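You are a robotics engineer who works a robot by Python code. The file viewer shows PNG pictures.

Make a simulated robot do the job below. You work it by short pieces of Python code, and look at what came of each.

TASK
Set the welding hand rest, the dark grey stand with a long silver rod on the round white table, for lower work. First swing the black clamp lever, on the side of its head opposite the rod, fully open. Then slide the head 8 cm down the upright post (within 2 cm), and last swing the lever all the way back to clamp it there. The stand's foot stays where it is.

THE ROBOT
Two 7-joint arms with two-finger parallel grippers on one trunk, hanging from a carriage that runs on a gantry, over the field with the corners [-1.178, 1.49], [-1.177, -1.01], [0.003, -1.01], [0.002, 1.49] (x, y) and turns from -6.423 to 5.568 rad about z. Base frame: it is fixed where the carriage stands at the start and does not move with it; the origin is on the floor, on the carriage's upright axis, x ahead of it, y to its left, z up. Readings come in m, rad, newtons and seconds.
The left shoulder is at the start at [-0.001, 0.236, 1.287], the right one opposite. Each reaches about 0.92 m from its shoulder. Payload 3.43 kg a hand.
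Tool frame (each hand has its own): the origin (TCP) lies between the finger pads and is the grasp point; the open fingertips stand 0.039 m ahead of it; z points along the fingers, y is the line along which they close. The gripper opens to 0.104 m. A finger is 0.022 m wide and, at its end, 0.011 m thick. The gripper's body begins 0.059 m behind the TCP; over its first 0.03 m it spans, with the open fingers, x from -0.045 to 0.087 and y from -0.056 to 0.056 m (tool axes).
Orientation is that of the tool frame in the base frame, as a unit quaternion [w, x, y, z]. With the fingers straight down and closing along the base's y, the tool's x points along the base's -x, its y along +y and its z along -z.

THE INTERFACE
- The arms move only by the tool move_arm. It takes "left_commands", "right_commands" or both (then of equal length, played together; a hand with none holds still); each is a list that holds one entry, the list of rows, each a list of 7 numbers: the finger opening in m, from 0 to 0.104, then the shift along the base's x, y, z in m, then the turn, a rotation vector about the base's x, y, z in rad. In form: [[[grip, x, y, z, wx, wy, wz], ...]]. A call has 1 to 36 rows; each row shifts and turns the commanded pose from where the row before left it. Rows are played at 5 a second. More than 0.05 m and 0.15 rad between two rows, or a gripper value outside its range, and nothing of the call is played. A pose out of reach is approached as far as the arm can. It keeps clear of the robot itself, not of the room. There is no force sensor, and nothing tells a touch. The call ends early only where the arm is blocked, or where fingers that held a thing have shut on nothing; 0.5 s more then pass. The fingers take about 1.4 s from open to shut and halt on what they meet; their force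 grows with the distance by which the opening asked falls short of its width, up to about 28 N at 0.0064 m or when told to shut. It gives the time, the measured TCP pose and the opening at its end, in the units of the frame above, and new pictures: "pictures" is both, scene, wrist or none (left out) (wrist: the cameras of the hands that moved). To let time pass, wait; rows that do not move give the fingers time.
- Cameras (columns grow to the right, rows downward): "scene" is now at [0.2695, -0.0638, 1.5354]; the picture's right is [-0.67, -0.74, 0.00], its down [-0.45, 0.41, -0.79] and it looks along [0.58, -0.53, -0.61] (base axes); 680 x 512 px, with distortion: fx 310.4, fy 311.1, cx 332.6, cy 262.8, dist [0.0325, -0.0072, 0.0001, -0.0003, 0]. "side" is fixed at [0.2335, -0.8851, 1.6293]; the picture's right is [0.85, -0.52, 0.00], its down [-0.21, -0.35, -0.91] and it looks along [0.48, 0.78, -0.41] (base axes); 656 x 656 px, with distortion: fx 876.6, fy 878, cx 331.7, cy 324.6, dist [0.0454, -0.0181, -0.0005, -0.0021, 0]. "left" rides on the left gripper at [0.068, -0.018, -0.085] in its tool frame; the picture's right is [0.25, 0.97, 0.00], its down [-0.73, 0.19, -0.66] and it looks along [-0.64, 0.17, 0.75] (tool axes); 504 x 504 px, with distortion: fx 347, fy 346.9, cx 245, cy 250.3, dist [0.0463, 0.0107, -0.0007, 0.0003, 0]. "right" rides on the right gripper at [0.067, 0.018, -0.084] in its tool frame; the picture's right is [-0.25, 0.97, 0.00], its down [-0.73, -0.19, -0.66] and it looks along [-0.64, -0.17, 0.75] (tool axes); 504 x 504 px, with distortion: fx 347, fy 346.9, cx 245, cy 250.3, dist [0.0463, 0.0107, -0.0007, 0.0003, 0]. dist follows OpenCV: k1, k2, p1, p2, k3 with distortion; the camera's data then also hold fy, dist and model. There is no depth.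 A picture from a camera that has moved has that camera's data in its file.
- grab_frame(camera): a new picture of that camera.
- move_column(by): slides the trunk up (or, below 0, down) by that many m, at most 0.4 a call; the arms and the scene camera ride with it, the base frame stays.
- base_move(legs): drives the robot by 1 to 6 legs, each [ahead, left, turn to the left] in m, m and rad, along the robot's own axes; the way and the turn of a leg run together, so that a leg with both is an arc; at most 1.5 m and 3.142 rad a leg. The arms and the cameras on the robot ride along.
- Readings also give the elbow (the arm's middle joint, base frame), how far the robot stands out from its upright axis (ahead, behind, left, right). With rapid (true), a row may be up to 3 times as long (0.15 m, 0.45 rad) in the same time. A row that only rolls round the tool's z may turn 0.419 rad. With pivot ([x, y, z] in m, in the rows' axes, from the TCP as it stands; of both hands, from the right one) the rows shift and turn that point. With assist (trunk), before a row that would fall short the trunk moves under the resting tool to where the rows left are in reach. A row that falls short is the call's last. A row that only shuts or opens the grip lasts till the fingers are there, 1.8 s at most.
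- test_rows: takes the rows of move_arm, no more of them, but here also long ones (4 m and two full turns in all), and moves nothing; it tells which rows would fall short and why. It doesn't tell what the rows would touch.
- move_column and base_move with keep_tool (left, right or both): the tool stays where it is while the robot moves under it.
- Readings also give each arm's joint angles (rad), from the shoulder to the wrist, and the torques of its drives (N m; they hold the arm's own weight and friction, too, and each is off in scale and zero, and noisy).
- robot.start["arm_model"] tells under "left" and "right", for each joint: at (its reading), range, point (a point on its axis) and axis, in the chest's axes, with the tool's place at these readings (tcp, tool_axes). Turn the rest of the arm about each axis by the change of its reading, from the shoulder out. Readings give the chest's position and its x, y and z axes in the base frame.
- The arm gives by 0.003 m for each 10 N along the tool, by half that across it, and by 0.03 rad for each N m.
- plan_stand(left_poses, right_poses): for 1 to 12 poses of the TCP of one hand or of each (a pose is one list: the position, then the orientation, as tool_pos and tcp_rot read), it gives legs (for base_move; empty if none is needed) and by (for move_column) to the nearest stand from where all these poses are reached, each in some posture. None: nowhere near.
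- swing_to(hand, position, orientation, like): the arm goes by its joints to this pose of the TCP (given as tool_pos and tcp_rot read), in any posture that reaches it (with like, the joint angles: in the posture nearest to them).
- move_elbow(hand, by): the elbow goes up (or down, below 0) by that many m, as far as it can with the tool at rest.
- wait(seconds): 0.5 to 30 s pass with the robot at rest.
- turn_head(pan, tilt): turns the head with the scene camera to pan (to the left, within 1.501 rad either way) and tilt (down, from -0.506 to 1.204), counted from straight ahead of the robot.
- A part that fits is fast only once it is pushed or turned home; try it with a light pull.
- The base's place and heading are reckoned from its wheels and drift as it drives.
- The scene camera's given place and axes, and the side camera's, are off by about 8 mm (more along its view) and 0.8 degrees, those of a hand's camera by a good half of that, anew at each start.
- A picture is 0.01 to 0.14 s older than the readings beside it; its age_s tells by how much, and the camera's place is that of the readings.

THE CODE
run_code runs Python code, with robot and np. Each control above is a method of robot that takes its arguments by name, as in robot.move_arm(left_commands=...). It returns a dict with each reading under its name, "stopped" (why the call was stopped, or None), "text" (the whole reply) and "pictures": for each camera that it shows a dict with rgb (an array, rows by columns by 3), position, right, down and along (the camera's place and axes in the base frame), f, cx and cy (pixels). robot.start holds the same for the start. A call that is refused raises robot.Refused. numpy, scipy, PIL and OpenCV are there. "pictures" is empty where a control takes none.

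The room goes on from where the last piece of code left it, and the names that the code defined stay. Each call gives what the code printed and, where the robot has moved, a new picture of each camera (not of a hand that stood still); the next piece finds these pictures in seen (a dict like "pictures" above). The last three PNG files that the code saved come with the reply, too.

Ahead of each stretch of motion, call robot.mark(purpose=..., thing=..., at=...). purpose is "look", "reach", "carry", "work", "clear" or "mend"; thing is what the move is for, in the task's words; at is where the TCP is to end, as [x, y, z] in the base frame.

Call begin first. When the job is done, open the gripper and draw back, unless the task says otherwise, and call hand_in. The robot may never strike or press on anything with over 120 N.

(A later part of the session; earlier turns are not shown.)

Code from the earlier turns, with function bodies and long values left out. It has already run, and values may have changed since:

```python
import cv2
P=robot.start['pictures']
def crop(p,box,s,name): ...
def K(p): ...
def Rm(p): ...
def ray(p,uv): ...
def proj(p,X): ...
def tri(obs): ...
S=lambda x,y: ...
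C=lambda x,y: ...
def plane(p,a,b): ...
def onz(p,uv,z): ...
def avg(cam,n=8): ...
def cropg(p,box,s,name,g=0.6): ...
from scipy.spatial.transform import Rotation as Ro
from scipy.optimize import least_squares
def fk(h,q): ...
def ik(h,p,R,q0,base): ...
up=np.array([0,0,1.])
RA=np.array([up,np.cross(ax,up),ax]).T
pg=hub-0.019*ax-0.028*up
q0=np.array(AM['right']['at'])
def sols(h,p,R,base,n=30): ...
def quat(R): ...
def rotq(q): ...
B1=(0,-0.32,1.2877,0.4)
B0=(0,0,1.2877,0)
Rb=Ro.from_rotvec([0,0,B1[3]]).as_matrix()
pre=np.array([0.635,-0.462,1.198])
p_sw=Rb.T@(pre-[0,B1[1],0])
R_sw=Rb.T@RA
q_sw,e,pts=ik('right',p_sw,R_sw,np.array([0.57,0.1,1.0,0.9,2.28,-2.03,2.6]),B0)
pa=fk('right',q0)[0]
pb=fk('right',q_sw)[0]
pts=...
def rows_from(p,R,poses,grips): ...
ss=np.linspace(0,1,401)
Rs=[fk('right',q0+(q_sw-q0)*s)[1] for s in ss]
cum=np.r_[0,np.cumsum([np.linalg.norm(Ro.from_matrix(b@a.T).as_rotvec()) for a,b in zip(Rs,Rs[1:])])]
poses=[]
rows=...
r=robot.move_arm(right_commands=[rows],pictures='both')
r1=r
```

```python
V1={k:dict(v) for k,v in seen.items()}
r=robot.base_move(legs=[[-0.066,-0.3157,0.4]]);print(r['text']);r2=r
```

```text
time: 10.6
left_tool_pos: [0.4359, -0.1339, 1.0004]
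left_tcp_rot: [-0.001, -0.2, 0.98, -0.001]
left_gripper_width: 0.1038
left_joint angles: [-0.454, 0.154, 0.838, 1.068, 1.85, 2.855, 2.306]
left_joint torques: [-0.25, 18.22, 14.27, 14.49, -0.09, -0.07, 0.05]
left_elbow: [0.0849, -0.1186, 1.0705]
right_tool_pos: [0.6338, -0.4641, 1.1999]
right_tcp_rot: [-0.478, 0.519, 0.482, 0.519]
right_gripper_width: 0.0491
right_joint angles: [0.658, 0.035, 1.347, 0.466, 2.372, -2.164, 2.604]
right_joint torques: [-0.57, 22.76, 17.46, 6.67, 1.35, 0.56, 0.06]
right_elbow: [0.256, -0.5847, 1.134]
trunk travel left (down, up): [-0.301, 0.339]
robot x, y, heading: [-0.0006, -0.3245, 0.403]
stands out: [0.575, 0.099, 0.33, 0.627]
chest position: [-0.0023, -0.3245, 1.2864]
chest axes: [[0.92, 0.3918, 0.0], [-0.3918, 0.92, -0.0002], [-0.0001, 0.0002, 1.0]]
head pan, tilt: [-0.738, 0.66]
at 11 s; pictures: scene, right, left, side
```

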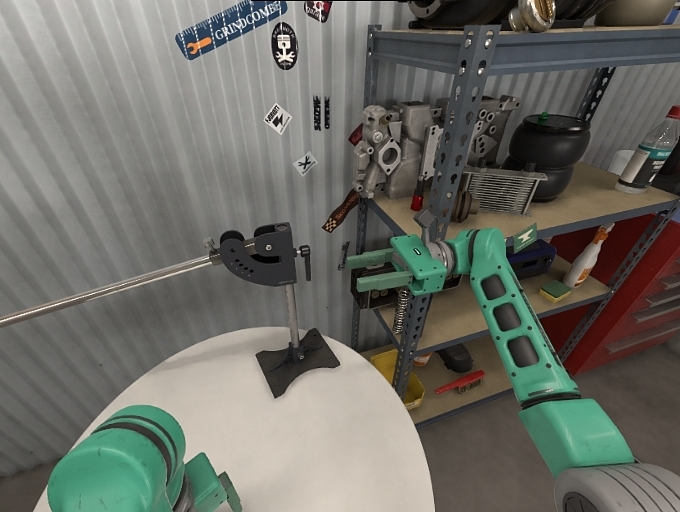

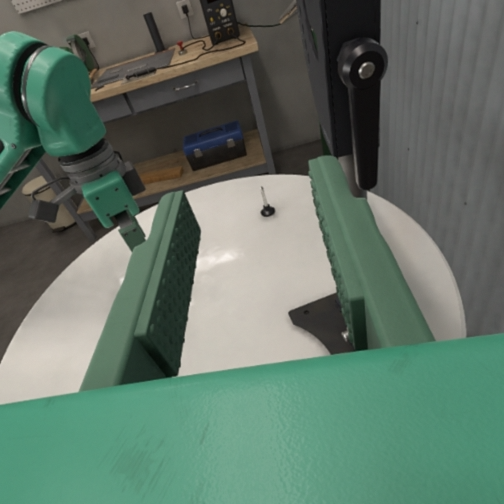

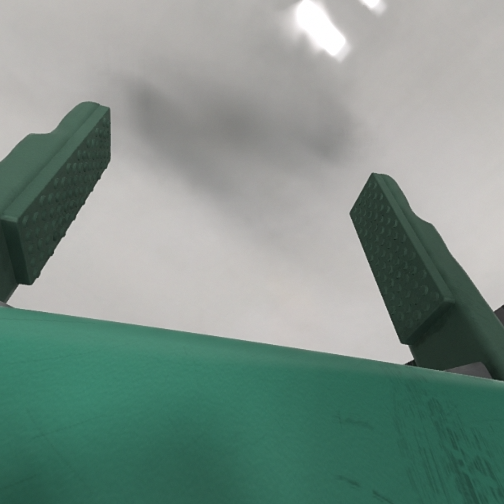

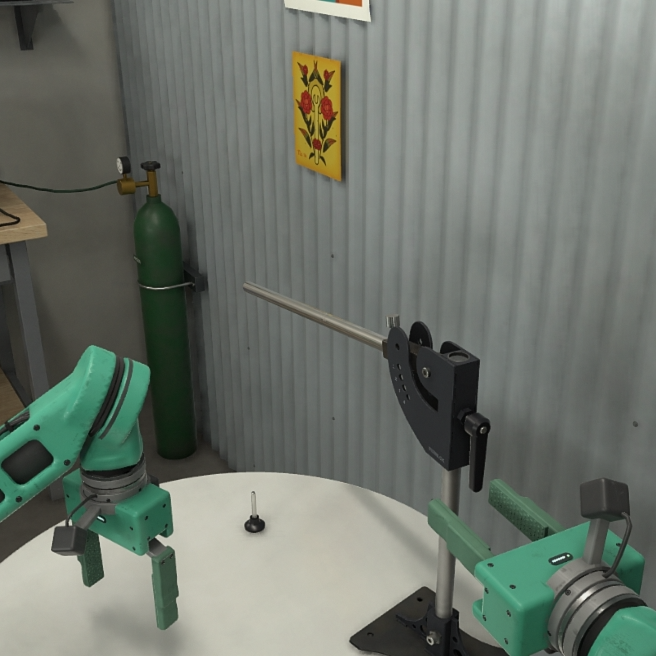

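```python
V2={k:avg(k,5) for k in ('side','scene','right')}
cropg(V2['side'],(400,330,560,560),5,'a.png');cropg(V2['scene'],(260,210,390,305),9,'b.png');cropg(V2['right'],(140,0,400,260),4,'c.png')
```

```text
at 11 s; pictures: a.png, b.png, c.png
```

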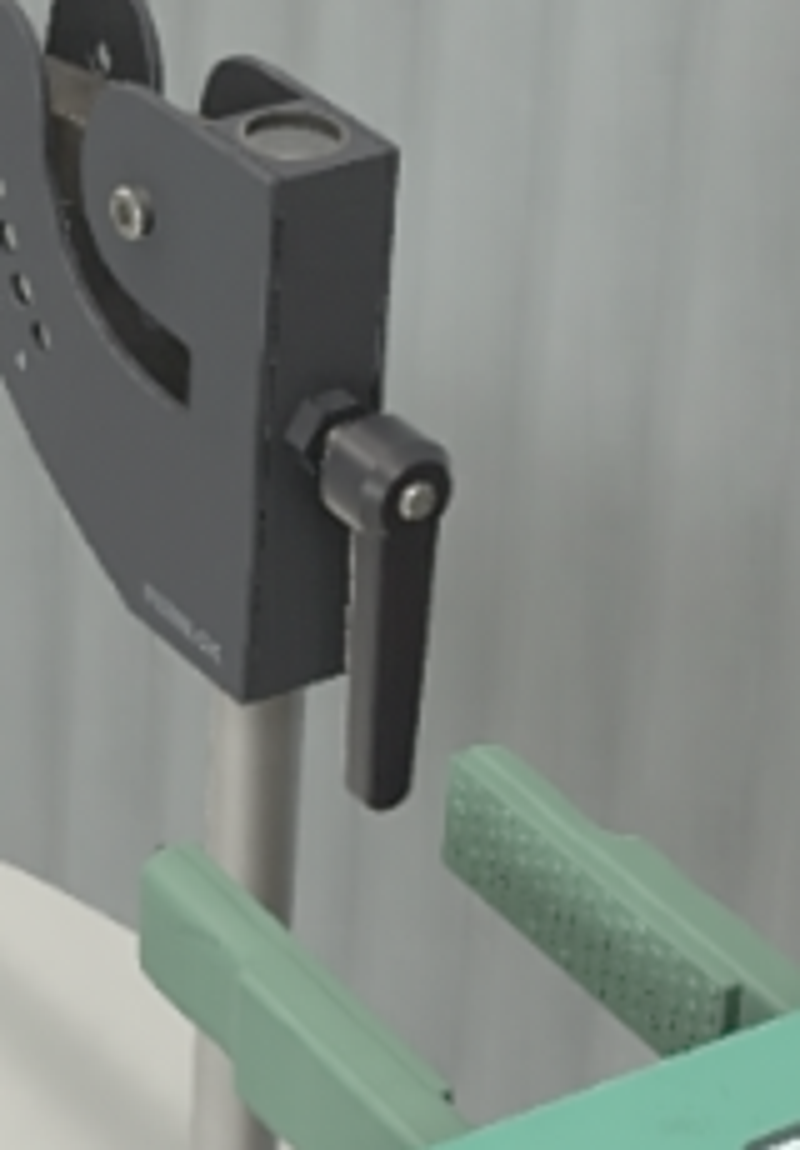

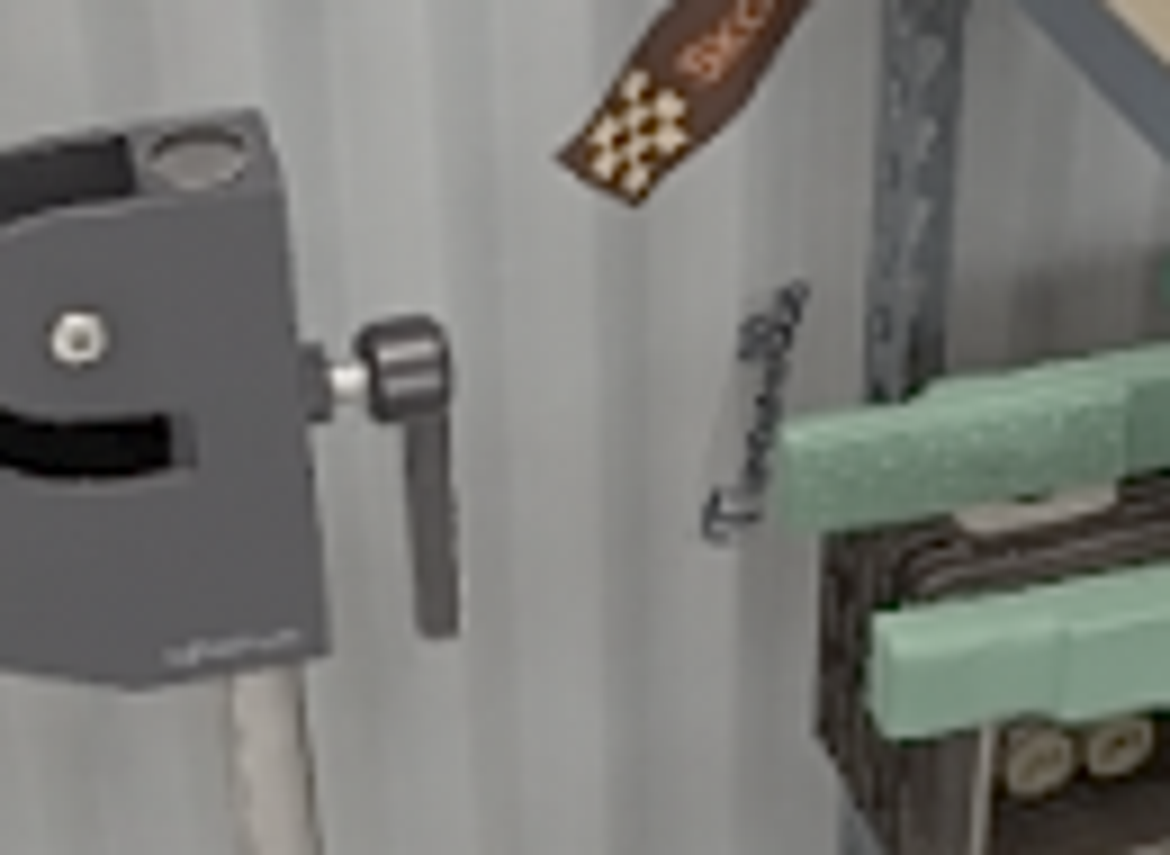

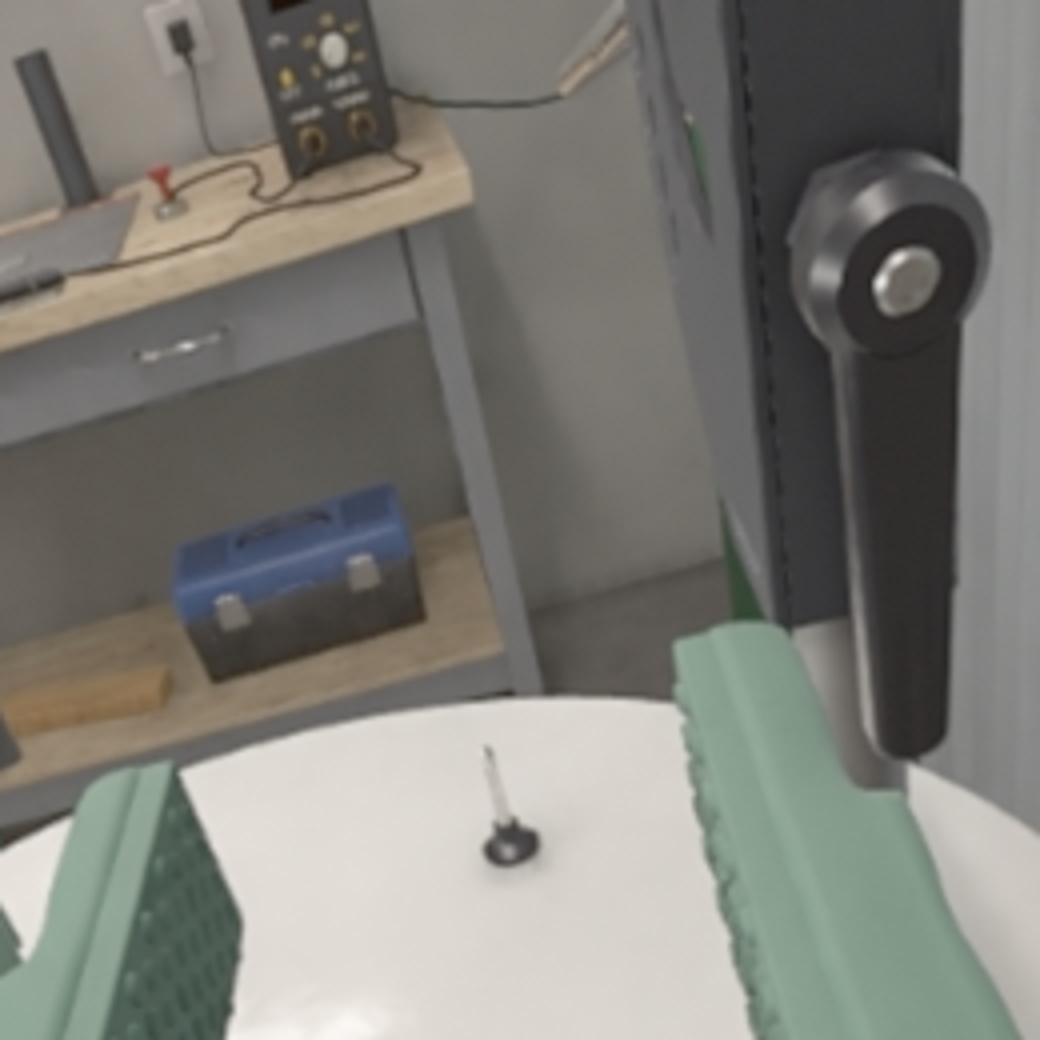

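```python
cropg(V1['right'],(344,0,504,160),6,'a.png');cropg(V2['scene'],(200,210,330,305),9,'b.png');cropg(V1['side'],(230,460,410,560),6,'c.png')
```

```text
at 11 s; pictures: a.png, b.png, c.png
```

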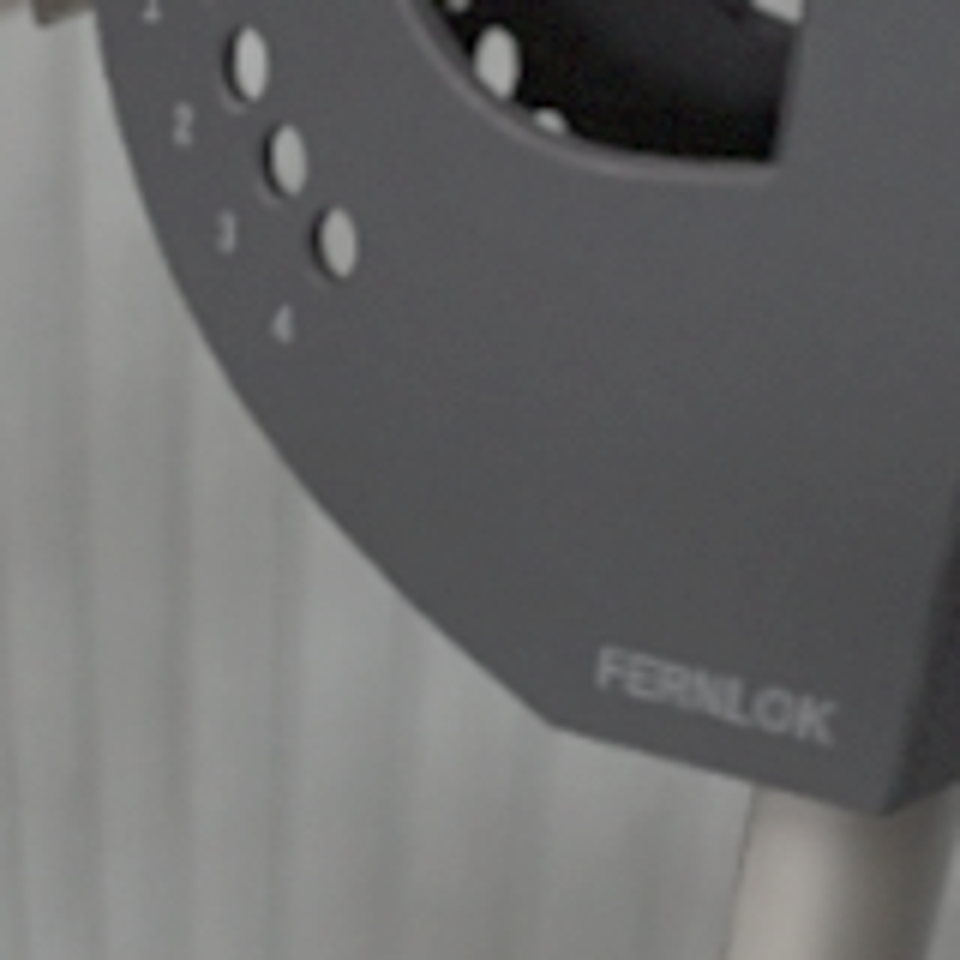

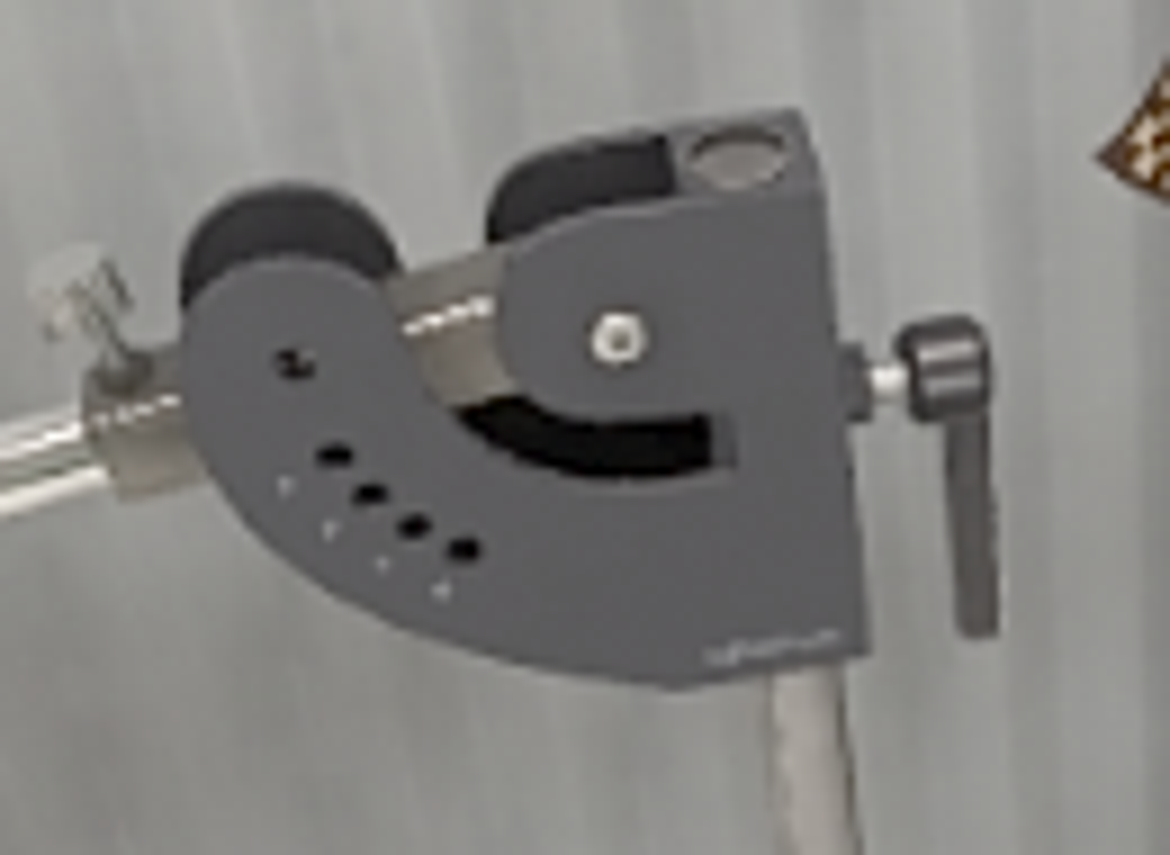

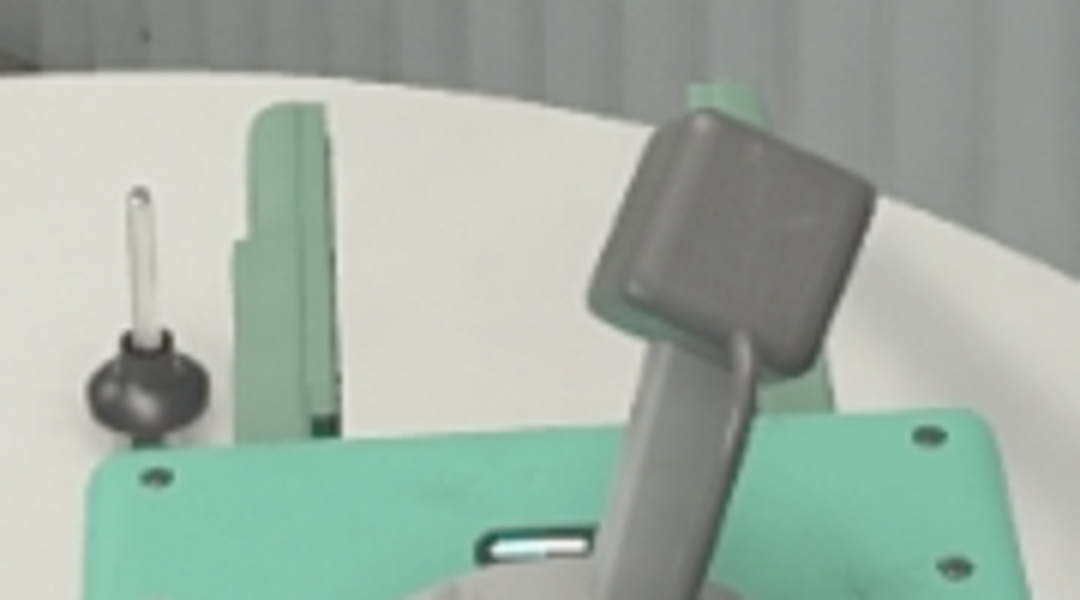

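```python
def mk(x0,y0,s): return lambda x,y:(x0+x/s-.5,y0+y/s-.5)
S2=mk(400,330,5);C2=mk(260,210,9);W2=mk(140,0,4);W1=mk(344,0,6);C2b=mk(200,210,9);S1=mk(230,460,6);C0=mk(220,190,10)
def pose(r): return np.array(r['right_tool_pos']),rotq(r['right_tcp_rot'])
# views: name -> (camera, picture, reading, before the drive?)
VW={'s':('side',V2['side'],r2,0),'s1':('side',V1['side'],r1,1),'c0':('scene',P['scene'],None,1),'c2':('scene',V2['scene'],r2,0),'w1':('right',V1['right'],r1,1),'w2':('right',V2['right'],r2,0)}
OB=[('s','top',S2(293,132)),('s','tn',S2(274,179)),('s','tf',S2(399,148)),('s','bn',S2(243,704)),('s','kink',S2(130,607)),('s','hub',S2(417,499)),('s','bolt',S2(126,213)),('s','hole',S(186,283)),('s','h2',S(206,437)),('s','h3',S(221,489)),('s','h4',S(241,535)),('s','slot',S2(188,410)),('s','tip',S2(393,808)),('s','pin',S1(140,190)),('s','knob',S1(148,392)),
('s','f+t',S2(450,762)),('s','f+b',S2(444,858)),('s','f-t',S2(193,843)),('s1','f-t',S1(326,102)),('s1','f+t',S1(688,85)),
('c0','top',C0(648,143)),('c0','bolt',C0(580,343)),('c0','hole',C0(287,432)),('c0','h3',C0(396,586)),('c0','h4',C0(439,602)),('c0','bn',C0(797,645)),('c0','slot',C0(680,470)),
('c2','top',C2b(738,157)),('c2','tn',C2b(823,190)),('c2','tf',C2b(799,108)),('c2','bn',C2b(869,654)),('c2','kink',C2b(678,691)),('c2','bolt',C2b(619,338)),('c2','hole',C2b(294,365)),('c2','h2',C2b(370,494)),('c2','h3',C2b(414,526)),('c2','h4',C2b(463,550)),('c2','slot',C2b(738,468)),('c2','hub',C2b(996,362)),('c2','tip',C2b(997,635)),
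('c2','f+t',C2(781,445)),('c2','f+b',C2(788,535)),('c2','f-t',C2(872,612)),
('w1','h2',W1(245,66)),('w1','h3',W1(284,162)),('w1','h4',W1(335,245)),('w1','slot',W1(775,182)),('w1','kink',W1(555,725)),('w1','bn',W1(885,816)),('w1','pin',(244,216.5)),('w1','knob',(251.5,240.5)),
('w2','hub',W2(909,283)),('w2','tip',W2(916,758)),('w2','pin',W2(488,747)),('w2','knob',W2(511,844)),
('w2','f+t',W2(674,642)),('w2','f-t',W2(175,762)),('w2','f-b',W2(245,925))]
N=dict(ox=.702,oy=-.339,oz=1.279,yaw=-.07,w=.014,H=.112,L=.046,h=.053,bu=-.018,bv=.027,bz=-.023,kv=.02,hv=.08,hz=-.02,v2=.074,z2=-.05,v3=.068,z3=-.058,v4=.06,z4=-.066,sv=.01,sz=-.055,tu=0,tv=-.044,tz=-.122,kx=.63,ky=-.045,kz=.936,pz=.98,fw=.011,fl=.039,fo=0)
def unpack(x):
    n=len(N);m=dict(zip(N,x[:n]));c={k:x[n+6*i:n+6*i+6] for i,k in enumerate(('side','scene','right'))};return m,c,x[n+18:n+21]
def fix(p,c):
    R=Rm(p);q=dict(p);q['position']=np.array(p['position'])+R.T@c[:3];R2=Ro.from_rotvec(c[3:]).as_matrix()@R;q['right'],q['down'],q['along']=R2;return q
def model(m):
    w=m['w'];L={'top':(0,0,0),'tn':(-w,-w,0),'tf':(w,-w,0),'bn':(-w,-w,-m['H']),'bf':(w,-w,-m['H']),'kink':(-w,m['kv'],-m['H']),'hub':(0,-m['L'],-m['h']),'bolt':(m['bu'],m['bv'],m['bz']),'hole':(-w,m['hv'],m['hz']),'h2':(-w,m['v2'],m['z2']),'h3':(-w,m['v3'],m['z3']),'h4':(-w,m['v4'],m['z4']),'slot':(-w,m['sv'],m['sz']),'tip':(m['tu'],m['tv'],m['tz'])}
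    R=Ro.from_rotvec([0,0,m['yaw']]).as_matrix();o=np.array([m['ox'],m['oy'],m['oz']])
    X={k:o+R@np.array(v) for k,v in L.items()};X['knob']=np.array([m['kx'],m['ky'],m['kz']]);X['pin']=np.array([m['kx'],m['ky'],m['pz']]);return X
def res(x,show=False):
    m,c,dr=unpack(x);X=model(m);out=[];Rd=Ro.from_rotvec([0,0,dr[2]]).as_matrix();td=np.array([dr[0],dr[1],0])
    cams={k:fix(v[1],c[v[0]]) for k,v in VW.items()}
    for v,k,uv in OB:
        cam,_,rd,old=VW[v]
        if k[0]=='f':
            p,R=pose(rd);Y=p+R@np.array([m['fw']*(1 if k[2]=='t' else -1),(rd['right_gripper_width']/2+m['fo'])*(1 if k[1]=='+' else -1),m['fl']])
            if old and cam=='side': Y=Rd@Y+td
        else:
            Y=X[k]
            if old and cam!='side': Y=Rd.T@(Y-td)
        e=proj(cams[v],Y)[0]-uv;out+=list(e/0.5)
        if show and np.abs(e).max()>0.8: print(v,k,e)
    for k,s in (('side',1),('scene',1),('right',.55)): out+=list(c[k]/(s*np.array([.005,.005,.008,.009,.009,.009])))
    out+=list(dr/[.003,.003,.004]);out+=[(m['fw']-.011)/.001,(m['fl']-.039)/.0005,m['fo']/.001]
    return np.array(out)
def solve():
    s=least_squares(res,np.r_[list(N.values()),np.zeros(21)],loss='soft_l1',x_scale=0.01);res(s.x,True);m,c,dr=unpack(s.x)
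    sd=np.sqrt(np.diag(np.linalg.inv(s.jac.T@s.jac)))
    print({k:round(float(v),4) for k,v in m.items()},c,dr,sd[:4]);X=model(m);print(X['hub'],X['tip'],np.degrees(m['yaw']));return m,c,X
m,cal,X=solve()
```

```text
s slot [-0.1645  1.1489]
s f+t [ 0.1442 -1.8341]
s f-t [ 0.0926 -1.2581]
c2 tip [ 0.0773 -1.2188]
c2 f+t [1.0777 0.5384]
{'ox': 0.7048, 'oy': -0.3279, 'oz': 1.2707, 'yaw': -0.0635, 'w': 0.0136, 'H': 0.1098, 'L': 0.0441, 'h': 0.0537, 'bu': -0.0175, 'bv': 0.0258, 'bz': -0.0236, 'kv': 0.0238, 'hv': 0.0811, 'hz': -0.0215, 'v2': 0.0728, 'z2': -0.0513, 'v3': 0.0666, 'z3': -0.0598, 'v4': 0.0588, 'z4': -0.0669, 'sv': 0.0086, 'sz': -0.0595, 'tu': 0.0004, 'tv': -0.0423, 'tz': -0.1207, 'kx': 0.6342, 'ky': -0.0323, 'kz': 0.9213, 'pz': 0.9722, 'fw': 0.0106, 'fl': 0.0389, 'fo': 0.0006} {'side': array([-0.004 , -0.0005,  0.01  ,  0.0071,  0.001 , -0.0012]), 'scene': array([-0.0088,  0.0058, -0.0007,  0.001 ,  0.0056, -0.0002]), 'right': array([-0.0021, -0.0082, -0.0043, -0.0001,  0.0029, -0.0026])} [-0.0039  0.0001  0.001 ] [0.0009 0.0014 0.001  0.0069]
[ 0.702 -0.372  1.217] [ 0.7025 -0.3701  1.15  ] -3.640908519240895
at 11 s; pictures: none, as the robot has not moved
```

```python
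def frame(m,X):
    a=np.array([-np.sin(m['yaw']),np.cos(m['yaw']),0]);return a,np.array([up,np.cross(a,up),a]).T,X['hub'].copy()
ax,RA,hub=frame(m,X)
def line(p,R,p2,R2,n,ease=True):
    w=Ro.from_matrix(R2@R.T).as_rotvec();ts=np.linspace(0,1,n+1)[1:]
    if ease: ts=ts*ts*(3-2*ts)
    return [(p+(p2-p)*t,Ro.from_rotvec(w*t).as_matrix()@R) for t in ts]
pg=hub-0.019*ax-0.025*up
robot.mark(purpose='reach',thing='black clamp lever',at=[float(x) for x in pg])
p,R=pose(r);tgt=pg-0.03*ax
r=robot.move_arm(right_commands=[rows_from(p,R,line(p,R,tgt,RA,6),np.linspace(.048,.04,6))]);print(tgt,quat(RA),r['text']);r3=r
V3={k:avg(k,4) for k in ('side','scene','right')}
cropg(V3['side'],(420,370,600,560),5,'a.png');cropg(V3['scene'],(260,210,390,305),9,'b.png');cropg(V3['right'],(120,30,380,290),4,'c.png')
```

```text
[ 0.6989 -0.4209  1.192 ] [-0.4838638540632931, 0.5156314291536312, 0.4838638540632931, 0.5156314291536312] time: 12.5
left_tool_pos: [0.4359, -0.134, 1.0004]
left_tcp_rot: [-0.001, -0.2, 0.98, -0.001]
left_gripper_width: 0.1038
left_joint angles: [-0.454, 0.154, 0.838, 1.068, 1.85, 2.855, 2.306]
left_joint torques: [-0.02, 17.63, 14.44, 13.55, -0.06, -0.08, 0.01]
left_elbow: [0.0849, -0.1186, 1.0705]
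right_tool_pos: [0.6994, -0.4203, 1.1924]
right_tcp_rot: [-0.486, 0.516, 0.483, 0.513]
right_gripper_width: 0.0384
right_joint angles: [0.559, 0.394, 1.066, 0.298, 2.276, -2.047, 2.454]
right_joint torques: [-0.42, 27.1, 17.85, 7.1, 1.27, 0.56, 0.04]
right_elbow: [0.3165, -0.5762, 1.1579]
right joints allow a turn about the tool's z of: [0.524, -5.585]
trunk travel left (down, up): [-0.301, 0.339]
robot x, y, heading: [-0.0005, -0.325, 0.403]
stands out: [0.647, 0.098, 0.331, 0.615]
chest position: [-0.0023, -0.3248, 1.2864]
chest axes: [[0.9199, 0.3921, 0.0], [-0.3921, 0.9199, 0.0], [0.0, 0.0, 1.0]]
head pan, tilt: [-0.738, 0.66]
at 13 s; pictures: scene, right, side, a.png, b.png, c.png
```

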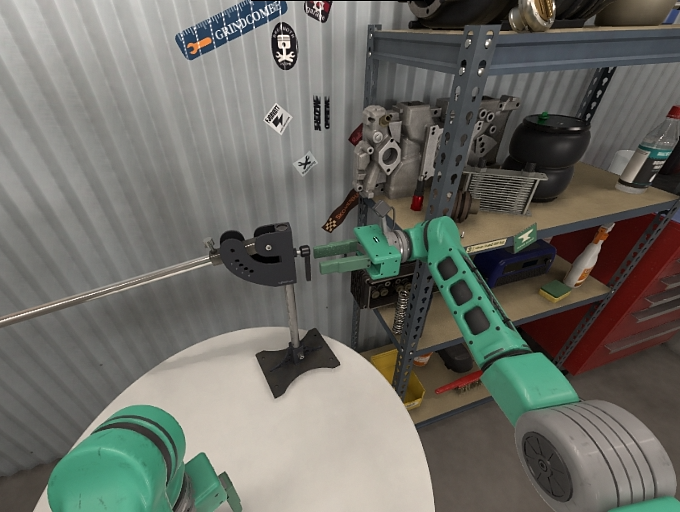

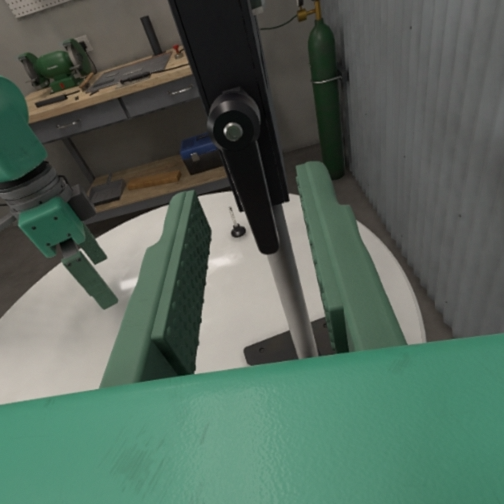

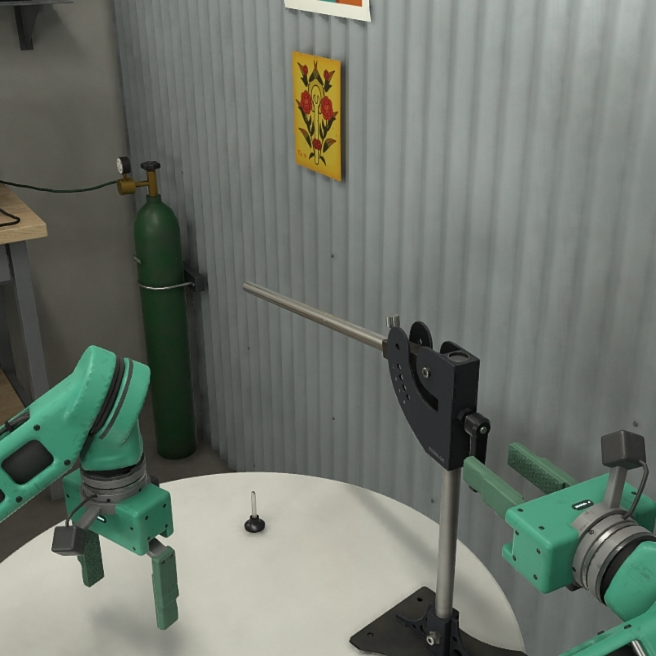

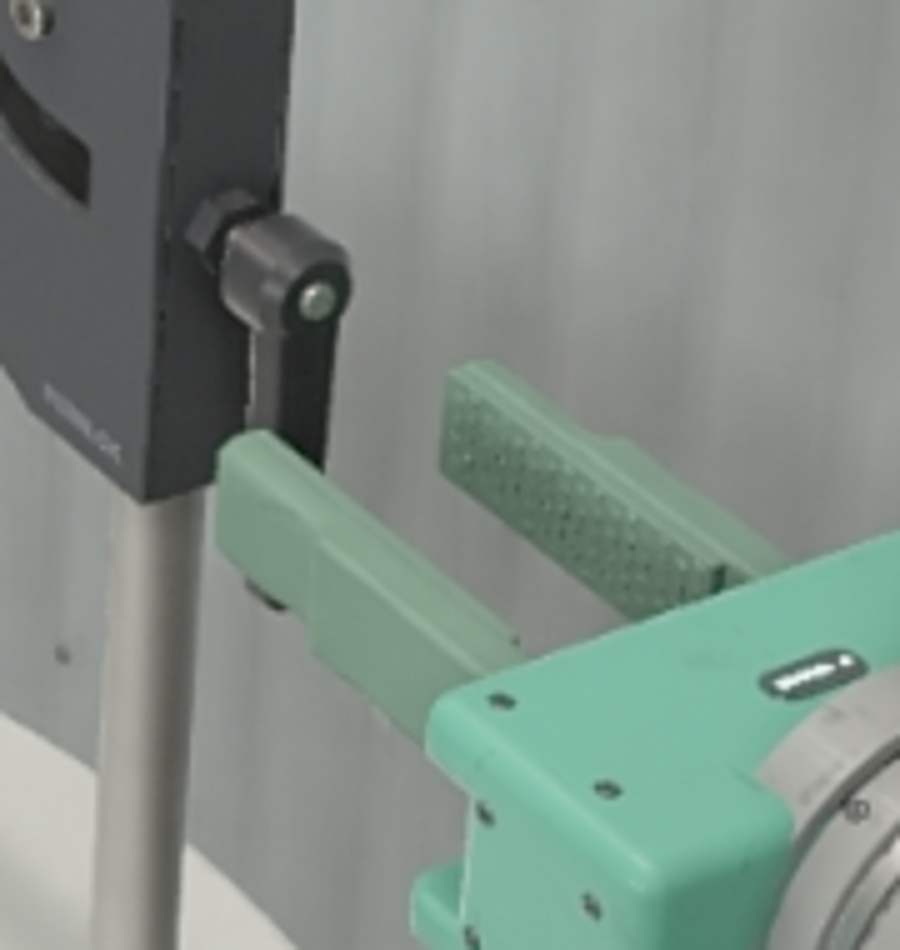

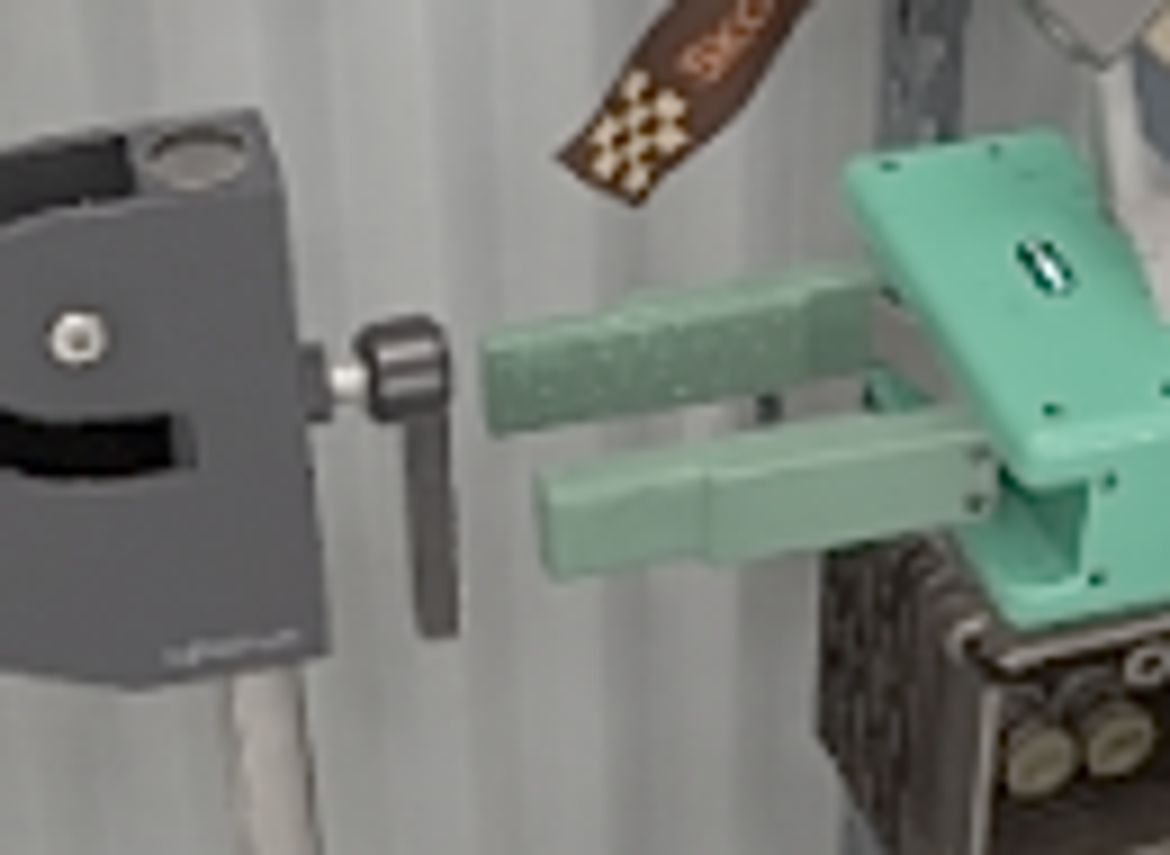

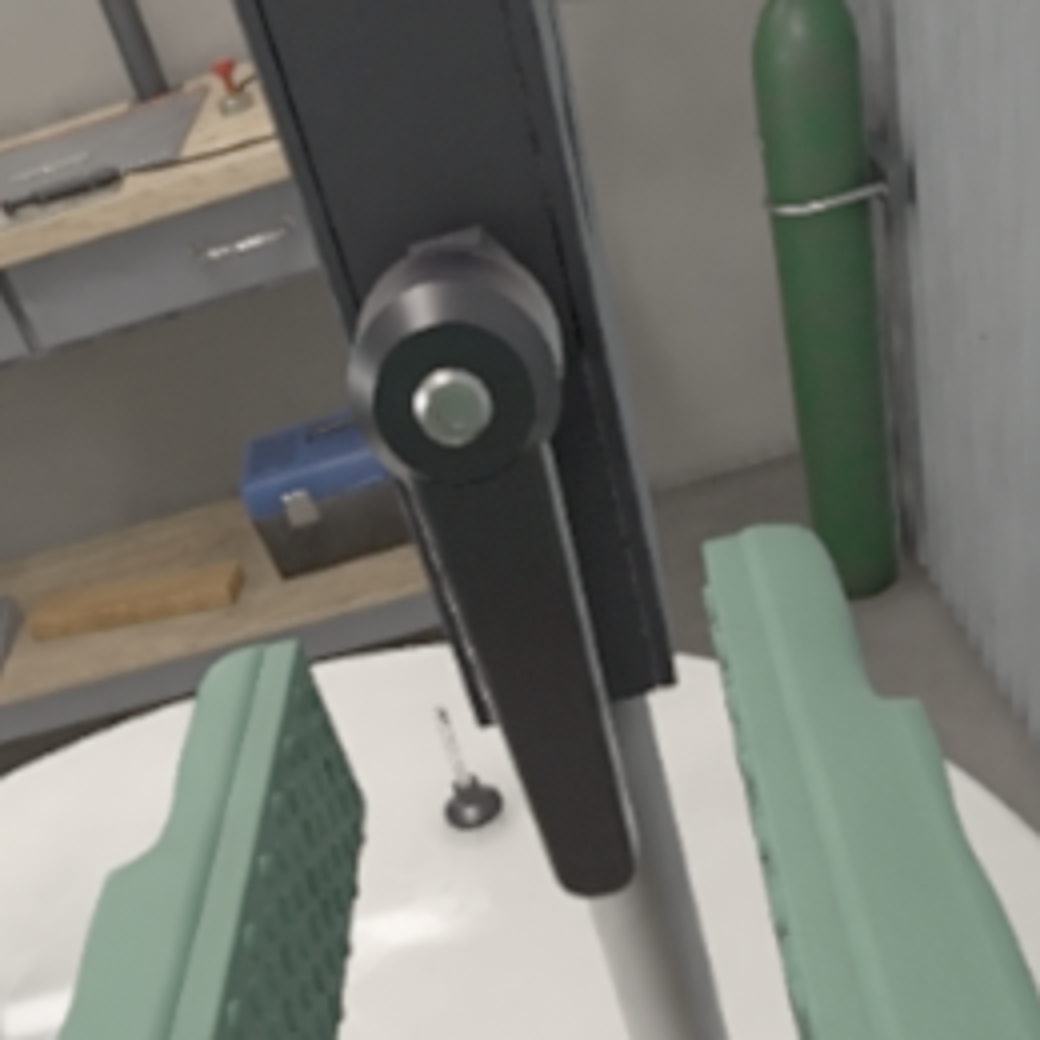

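```python
S3=mk(420,370,5);W3=mk(120,30,4)
VW.update({'s3':('side',V3['side'],r3,0),'c3':('scene',V3['scene'],r3,0),'w3':('right',V3['right'],r3,0)})
OB+=[('s3','f+t',S3(445,371)),('s3','f+b',S3(440,470)),('s3','f-t',S3(266,428)),('c3','f+t',C2(482,350)),('c3','f+b',C2(490,438)),('c3','f-t',C2(533,473)),
('w3','hub',W3(452,410)),('w3','tip',W3(598,895)),('w3','bn',W3(478,726)),('w3','bf',W3(675,685)),('w3','pin',W3(441,710)),('w3','knob',W3(473,806)),('w3','f+t',W3(702,543)),('w3','f-t',W3(299,640)),('w3','f-b',W3(365,803))]
m,cal,X=solve()
p,R=pose(r3);print(R.T@(X['hub']-p),R.T@(X['tip']-p))
```

```text
s slot [-0.2713  1.3203]
s f+t [ 0.744  -1.3535]
s f-t [ 0.121  -1.0174]
c2 tip [ 0.3341 -1.5217]
c2 f+t [1.3057 0.5221]
w1 bn [0.7254 0.9398]
w2 f+t [1.0198 1.0914]
w2 f-t [-0.7667  1.1418]
s3 f+b [-1.278 -0.12 ]
s3 f-t [-0.9633 -0.4833]
w3 f+t [-0.9886 -0.3768]
w3 f-t [ 0.9605 -1.3041]
w3 f-b [ 1.095  -1.8384]
{'ox': 0.7046, 'oy': -0.3263, 'oz': 1.2709, 'yaw': -0.061, 'w': 0.014, 'H': 0.1103, 'L': 0.0445, 'h': 0.054, 'bu': -0.0178, 'bv': 0.0257, 'bz': -0.0236, 'kv': 0.0239, 'hv': 0.0814, 'hz': -0.0216, 'v2': 0.073, 'z2': -0.0516, 'v3': 0.0668, 'z3': -0.06, 'v4': 0.059, 'z4': -0.0672, 'sv': 0.0084, 'sz': -0.0598, 'tu': -0.0001, 'tv': -0.0433, 'tz': -0.1203, 'kx': 0.632, 'ky': -0.0292, 'kz': 0.9203, 'pz': 0.9713, 'fw': 0.0105, 'fl': 0.0389, 'fo': 0.0008} {'side': array([0.0001, 0.0009, 0.0072, 0.0049, 0.0082, 0.0027]), 'scene': array([-0.0079,  0.0052, -0.0045,  0.0024,  0.0083,  0.0048]), 'right': array([-0.0013, -0.0087, -0.0037, -0.0004,  0.0078,  0.0003])} [-0.0052 -0.0005  0.0017] [0.0003 0.0008 0.0006 0.006 ]
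[ 0.7019 -0.3707  1.2169] [ 0.7018 -0.3696  1.1506] -3.4929170934449116
[ 0.0245 -0.0007  0.0497] [-0.0418 -0.0004  0.0508]
at 13 s; pictures: none, as the robot has not moved
```

```python
ax,RA,hub=frame(m,X)
pg=hub-0.019*ax-0.025*up
p,R=pose(r)
ps=line(p,R,pg,RA,5);ps.append(ps[-1])
r=robot.move_arm(right_commands=[rows_from(p,R,ps,[.036,.032,.028,.024,.02,0.0])]);r4=r
def rep(r):
    print({k:r[k] for k in ('stopped','time','right_tool_pos','right_tcp_rot','right_gripper_width','right_joint angles','right_joint torques')})
print(pg,quat(RA));rep(r)
print(robot.grab_frame(camera='side')['text'])
V4={k:avg(k,4) for k in ('side','scene','right')}
cropg(V4['side'],(400,330,560,560),5,'a.png');cropg(V4['right'],(120,80,380,340),4,'c.png')
```

```text
[ 0.7007 -0.3897  1.1919] [-0.4845293722765942, 0.5150061042368814, 0.4845293722765942, 0.5150061042368814]
{'stopped': None, 'time': 14.8, 'right_tool_pos': [0.702, -0.3894, 1.191], 'right_tcp_rot': [-0.482, 0.516, 0.484, 0.516], 'right_gripper_width': 0.0139, 'right_joint angles': [0.508, 0.365, 1.08, 0.325, 2.218, -1.965, 2.41], 'right_joint torques': [-0.62, 27.63, 17.77, 6.91, 1.4, 0.44, 0.06]}
taken
at 15 s; pictures: scene, right, side, a.png, c.png
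```

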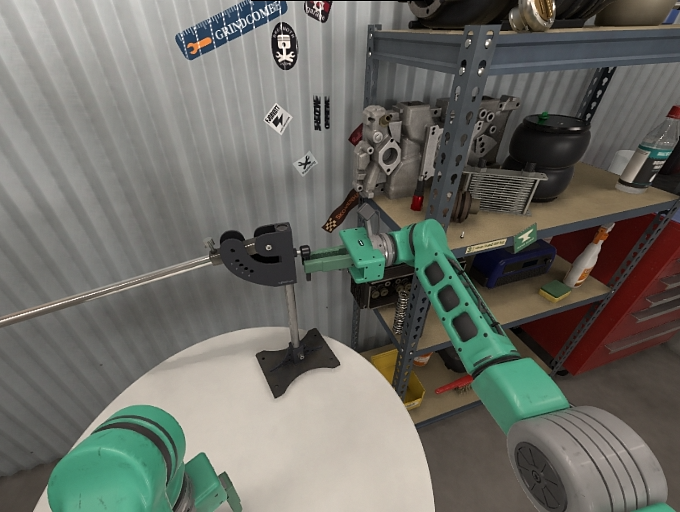

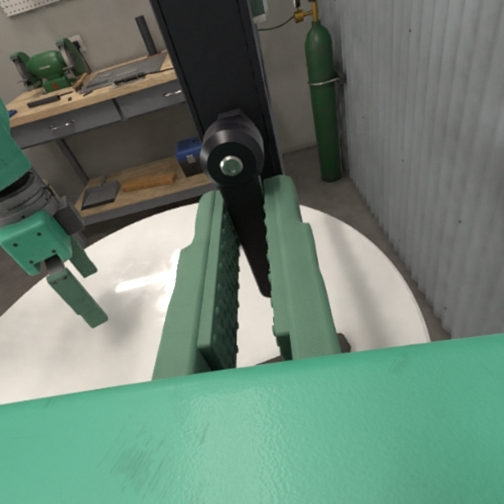

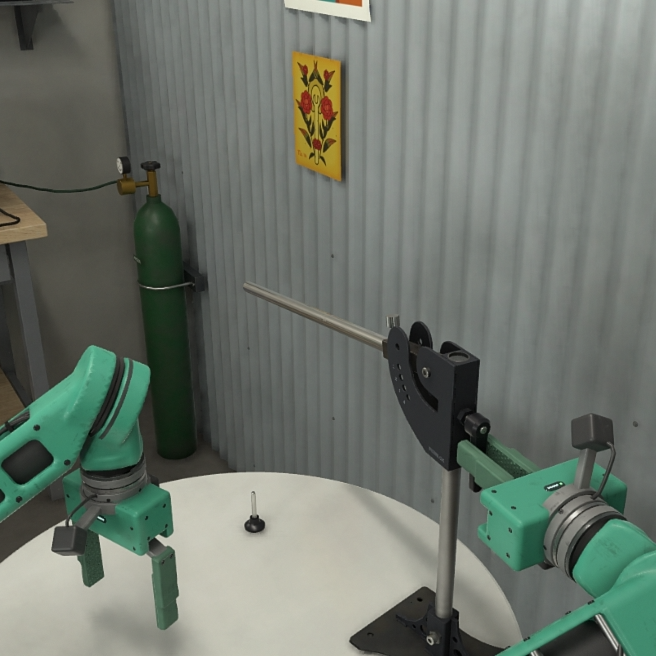

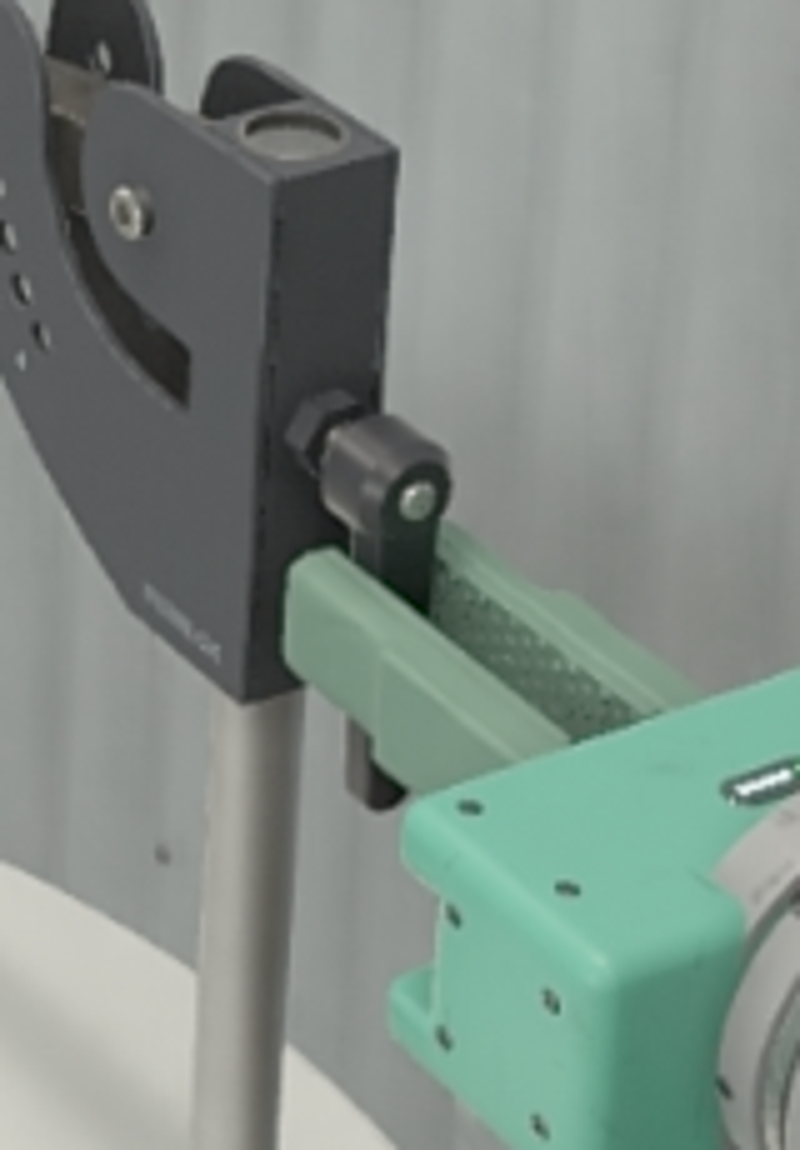

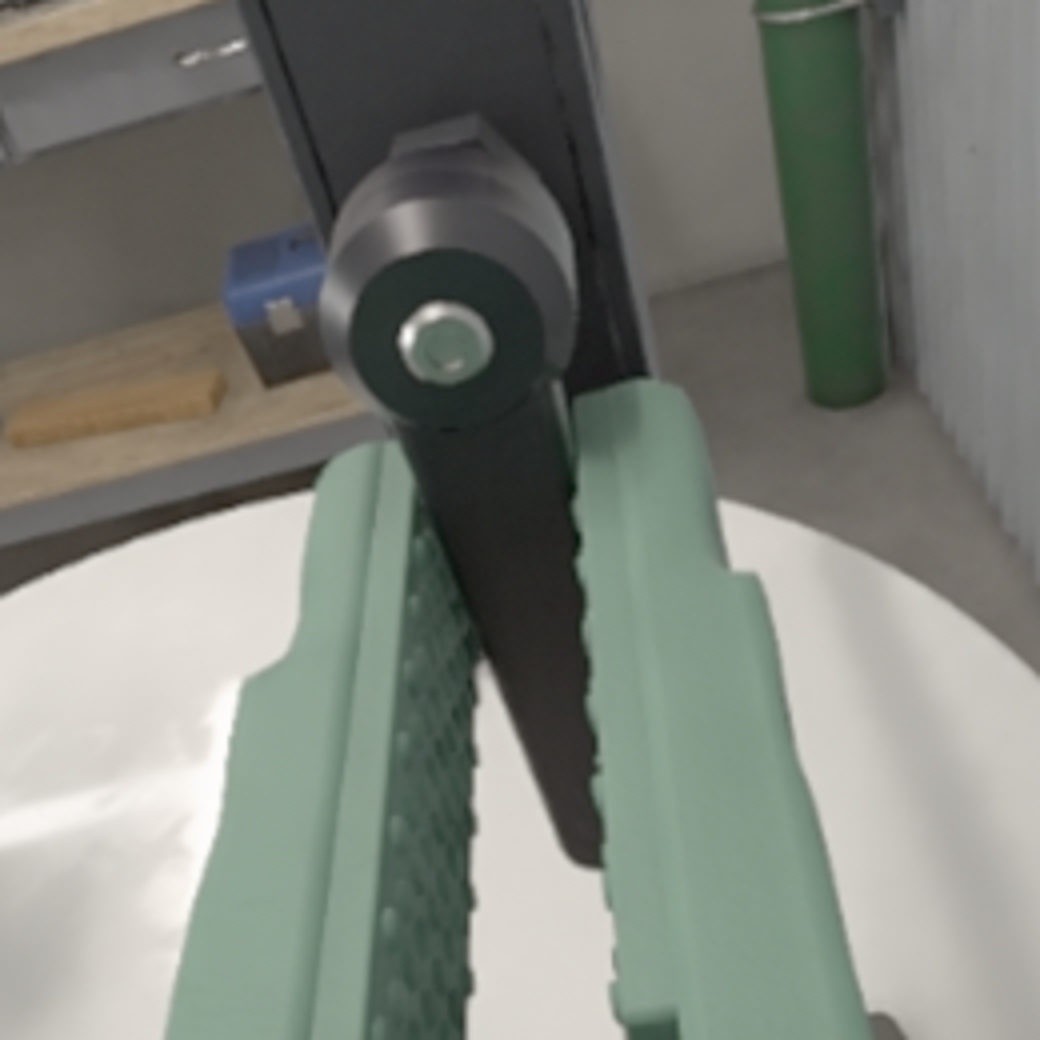

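```python
def gray(p): return cv2.cvtColor(np.asarray(p['rgb']).astype(np.float32),cv2.COLOR_RGB2GRAY)
def track(ref,cur,uv,h=9,s=14,guess=(0,0)):
    a=gray(ref);b=gray(cur);x,y=uv;T=a[y-h:y+h+1,x-h:x+h+1];x2,y2=x+guess[0],y+guess[1]
    x0,y0=max(x2-h-s,0),max(y2-h-s,0);W=b[y0:y2+h+s+1,x0:x2+h+s+1]
    M=cv2.matchTemplate(W,T,cv2.TM_CCOEFF_NORMED);j,i=np.unravel_index(M.argmax(),M.shape)
    sub=lambda l,c,r_:0.5*(l-r_)/(l-2*c+r_)
    dx=sub(*M[j,i-1:i+2]) if 0<i<M.shape[1]-1 else 0;dy=sub(*M[j-1:j+2,i]) if 0<j<M.shape[0]-1 else 0
    return np.round([x0+i+h+dx-x,y0+j+h+dy-y,M.max()],2)
def lp(deg,dz=0):
    Q=Ro.from_rotvec(-ax*np.radians(deg)).as_matrix();return hub+Q@(pg-hub)+up*dz,Q@RA
cur=[0.,0.]
def go(deg,dz,n,g=0.0,ease=True):
    ts=np.linspace(0,1,n+1)[1:]
    if ease: ts=0.5*ts+0.5*ts*ts*(3-2*ts)
    ps=[lp(cur[0]+(deg-cur[0])*t,cur[1]+(dz-cur[1])*t) for t in ts]
    r=robot.move_arm(right_commands=[rows_from(*lp(*cur),ps,[g]*n)]);cur[:]=[deg,dz];return r
def mon(r):
    p,R=pose(r);pc,Rc=lp(*cur);w=Ro.from_matrix(R@Rc.T).as_rotvec()
    s=robot.grab_frame(camera='side')['pictures']['side'];wc=robot.grab_frame(camera='right')['pictures']['right']
    o=dict(lag=round(float(np.degrees(w@ax)),2),width=r['right_gripper_width'],t7=r['right_joint torques'][6],bolt=track(V4['side'],s,(426,372)),rod=track(V4['side'],s,(250,288)),foot=track(V4['side'],s,(358,640)),hub=track(V4['right'],wc,(231,166),h=15))
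    print('cmd',cur,'stopped',r['stopped'],'dp',p-pc,'tq',r['right_joint torques'],o);return o
robot.mark(purpose='work',thing='black clamp lever',at=[float(x) for x in lp(90)[0]])
r=go(10,0,3);o=mon(r)
```

```text
cmd [10, 0] stopped None dp [-0.0017  0.0007 -0.0031] tq [-0.19, 30.47, 18.44, 7.71, 1.34, 0.72, -0.8] {'lag': 1.51, 'width': 0.0166, 't7': -0.8, 'bolt': array([ 1.18, -0.21,  0.9 ]), 'rod': array([-4.05,  1.01,  0.94]), 'foot': array([0.86, 0.51, 0.97]), 'hub': array([10.49, -4.76,  0.96])}
at 16 s; pictures: scene, right, side
```

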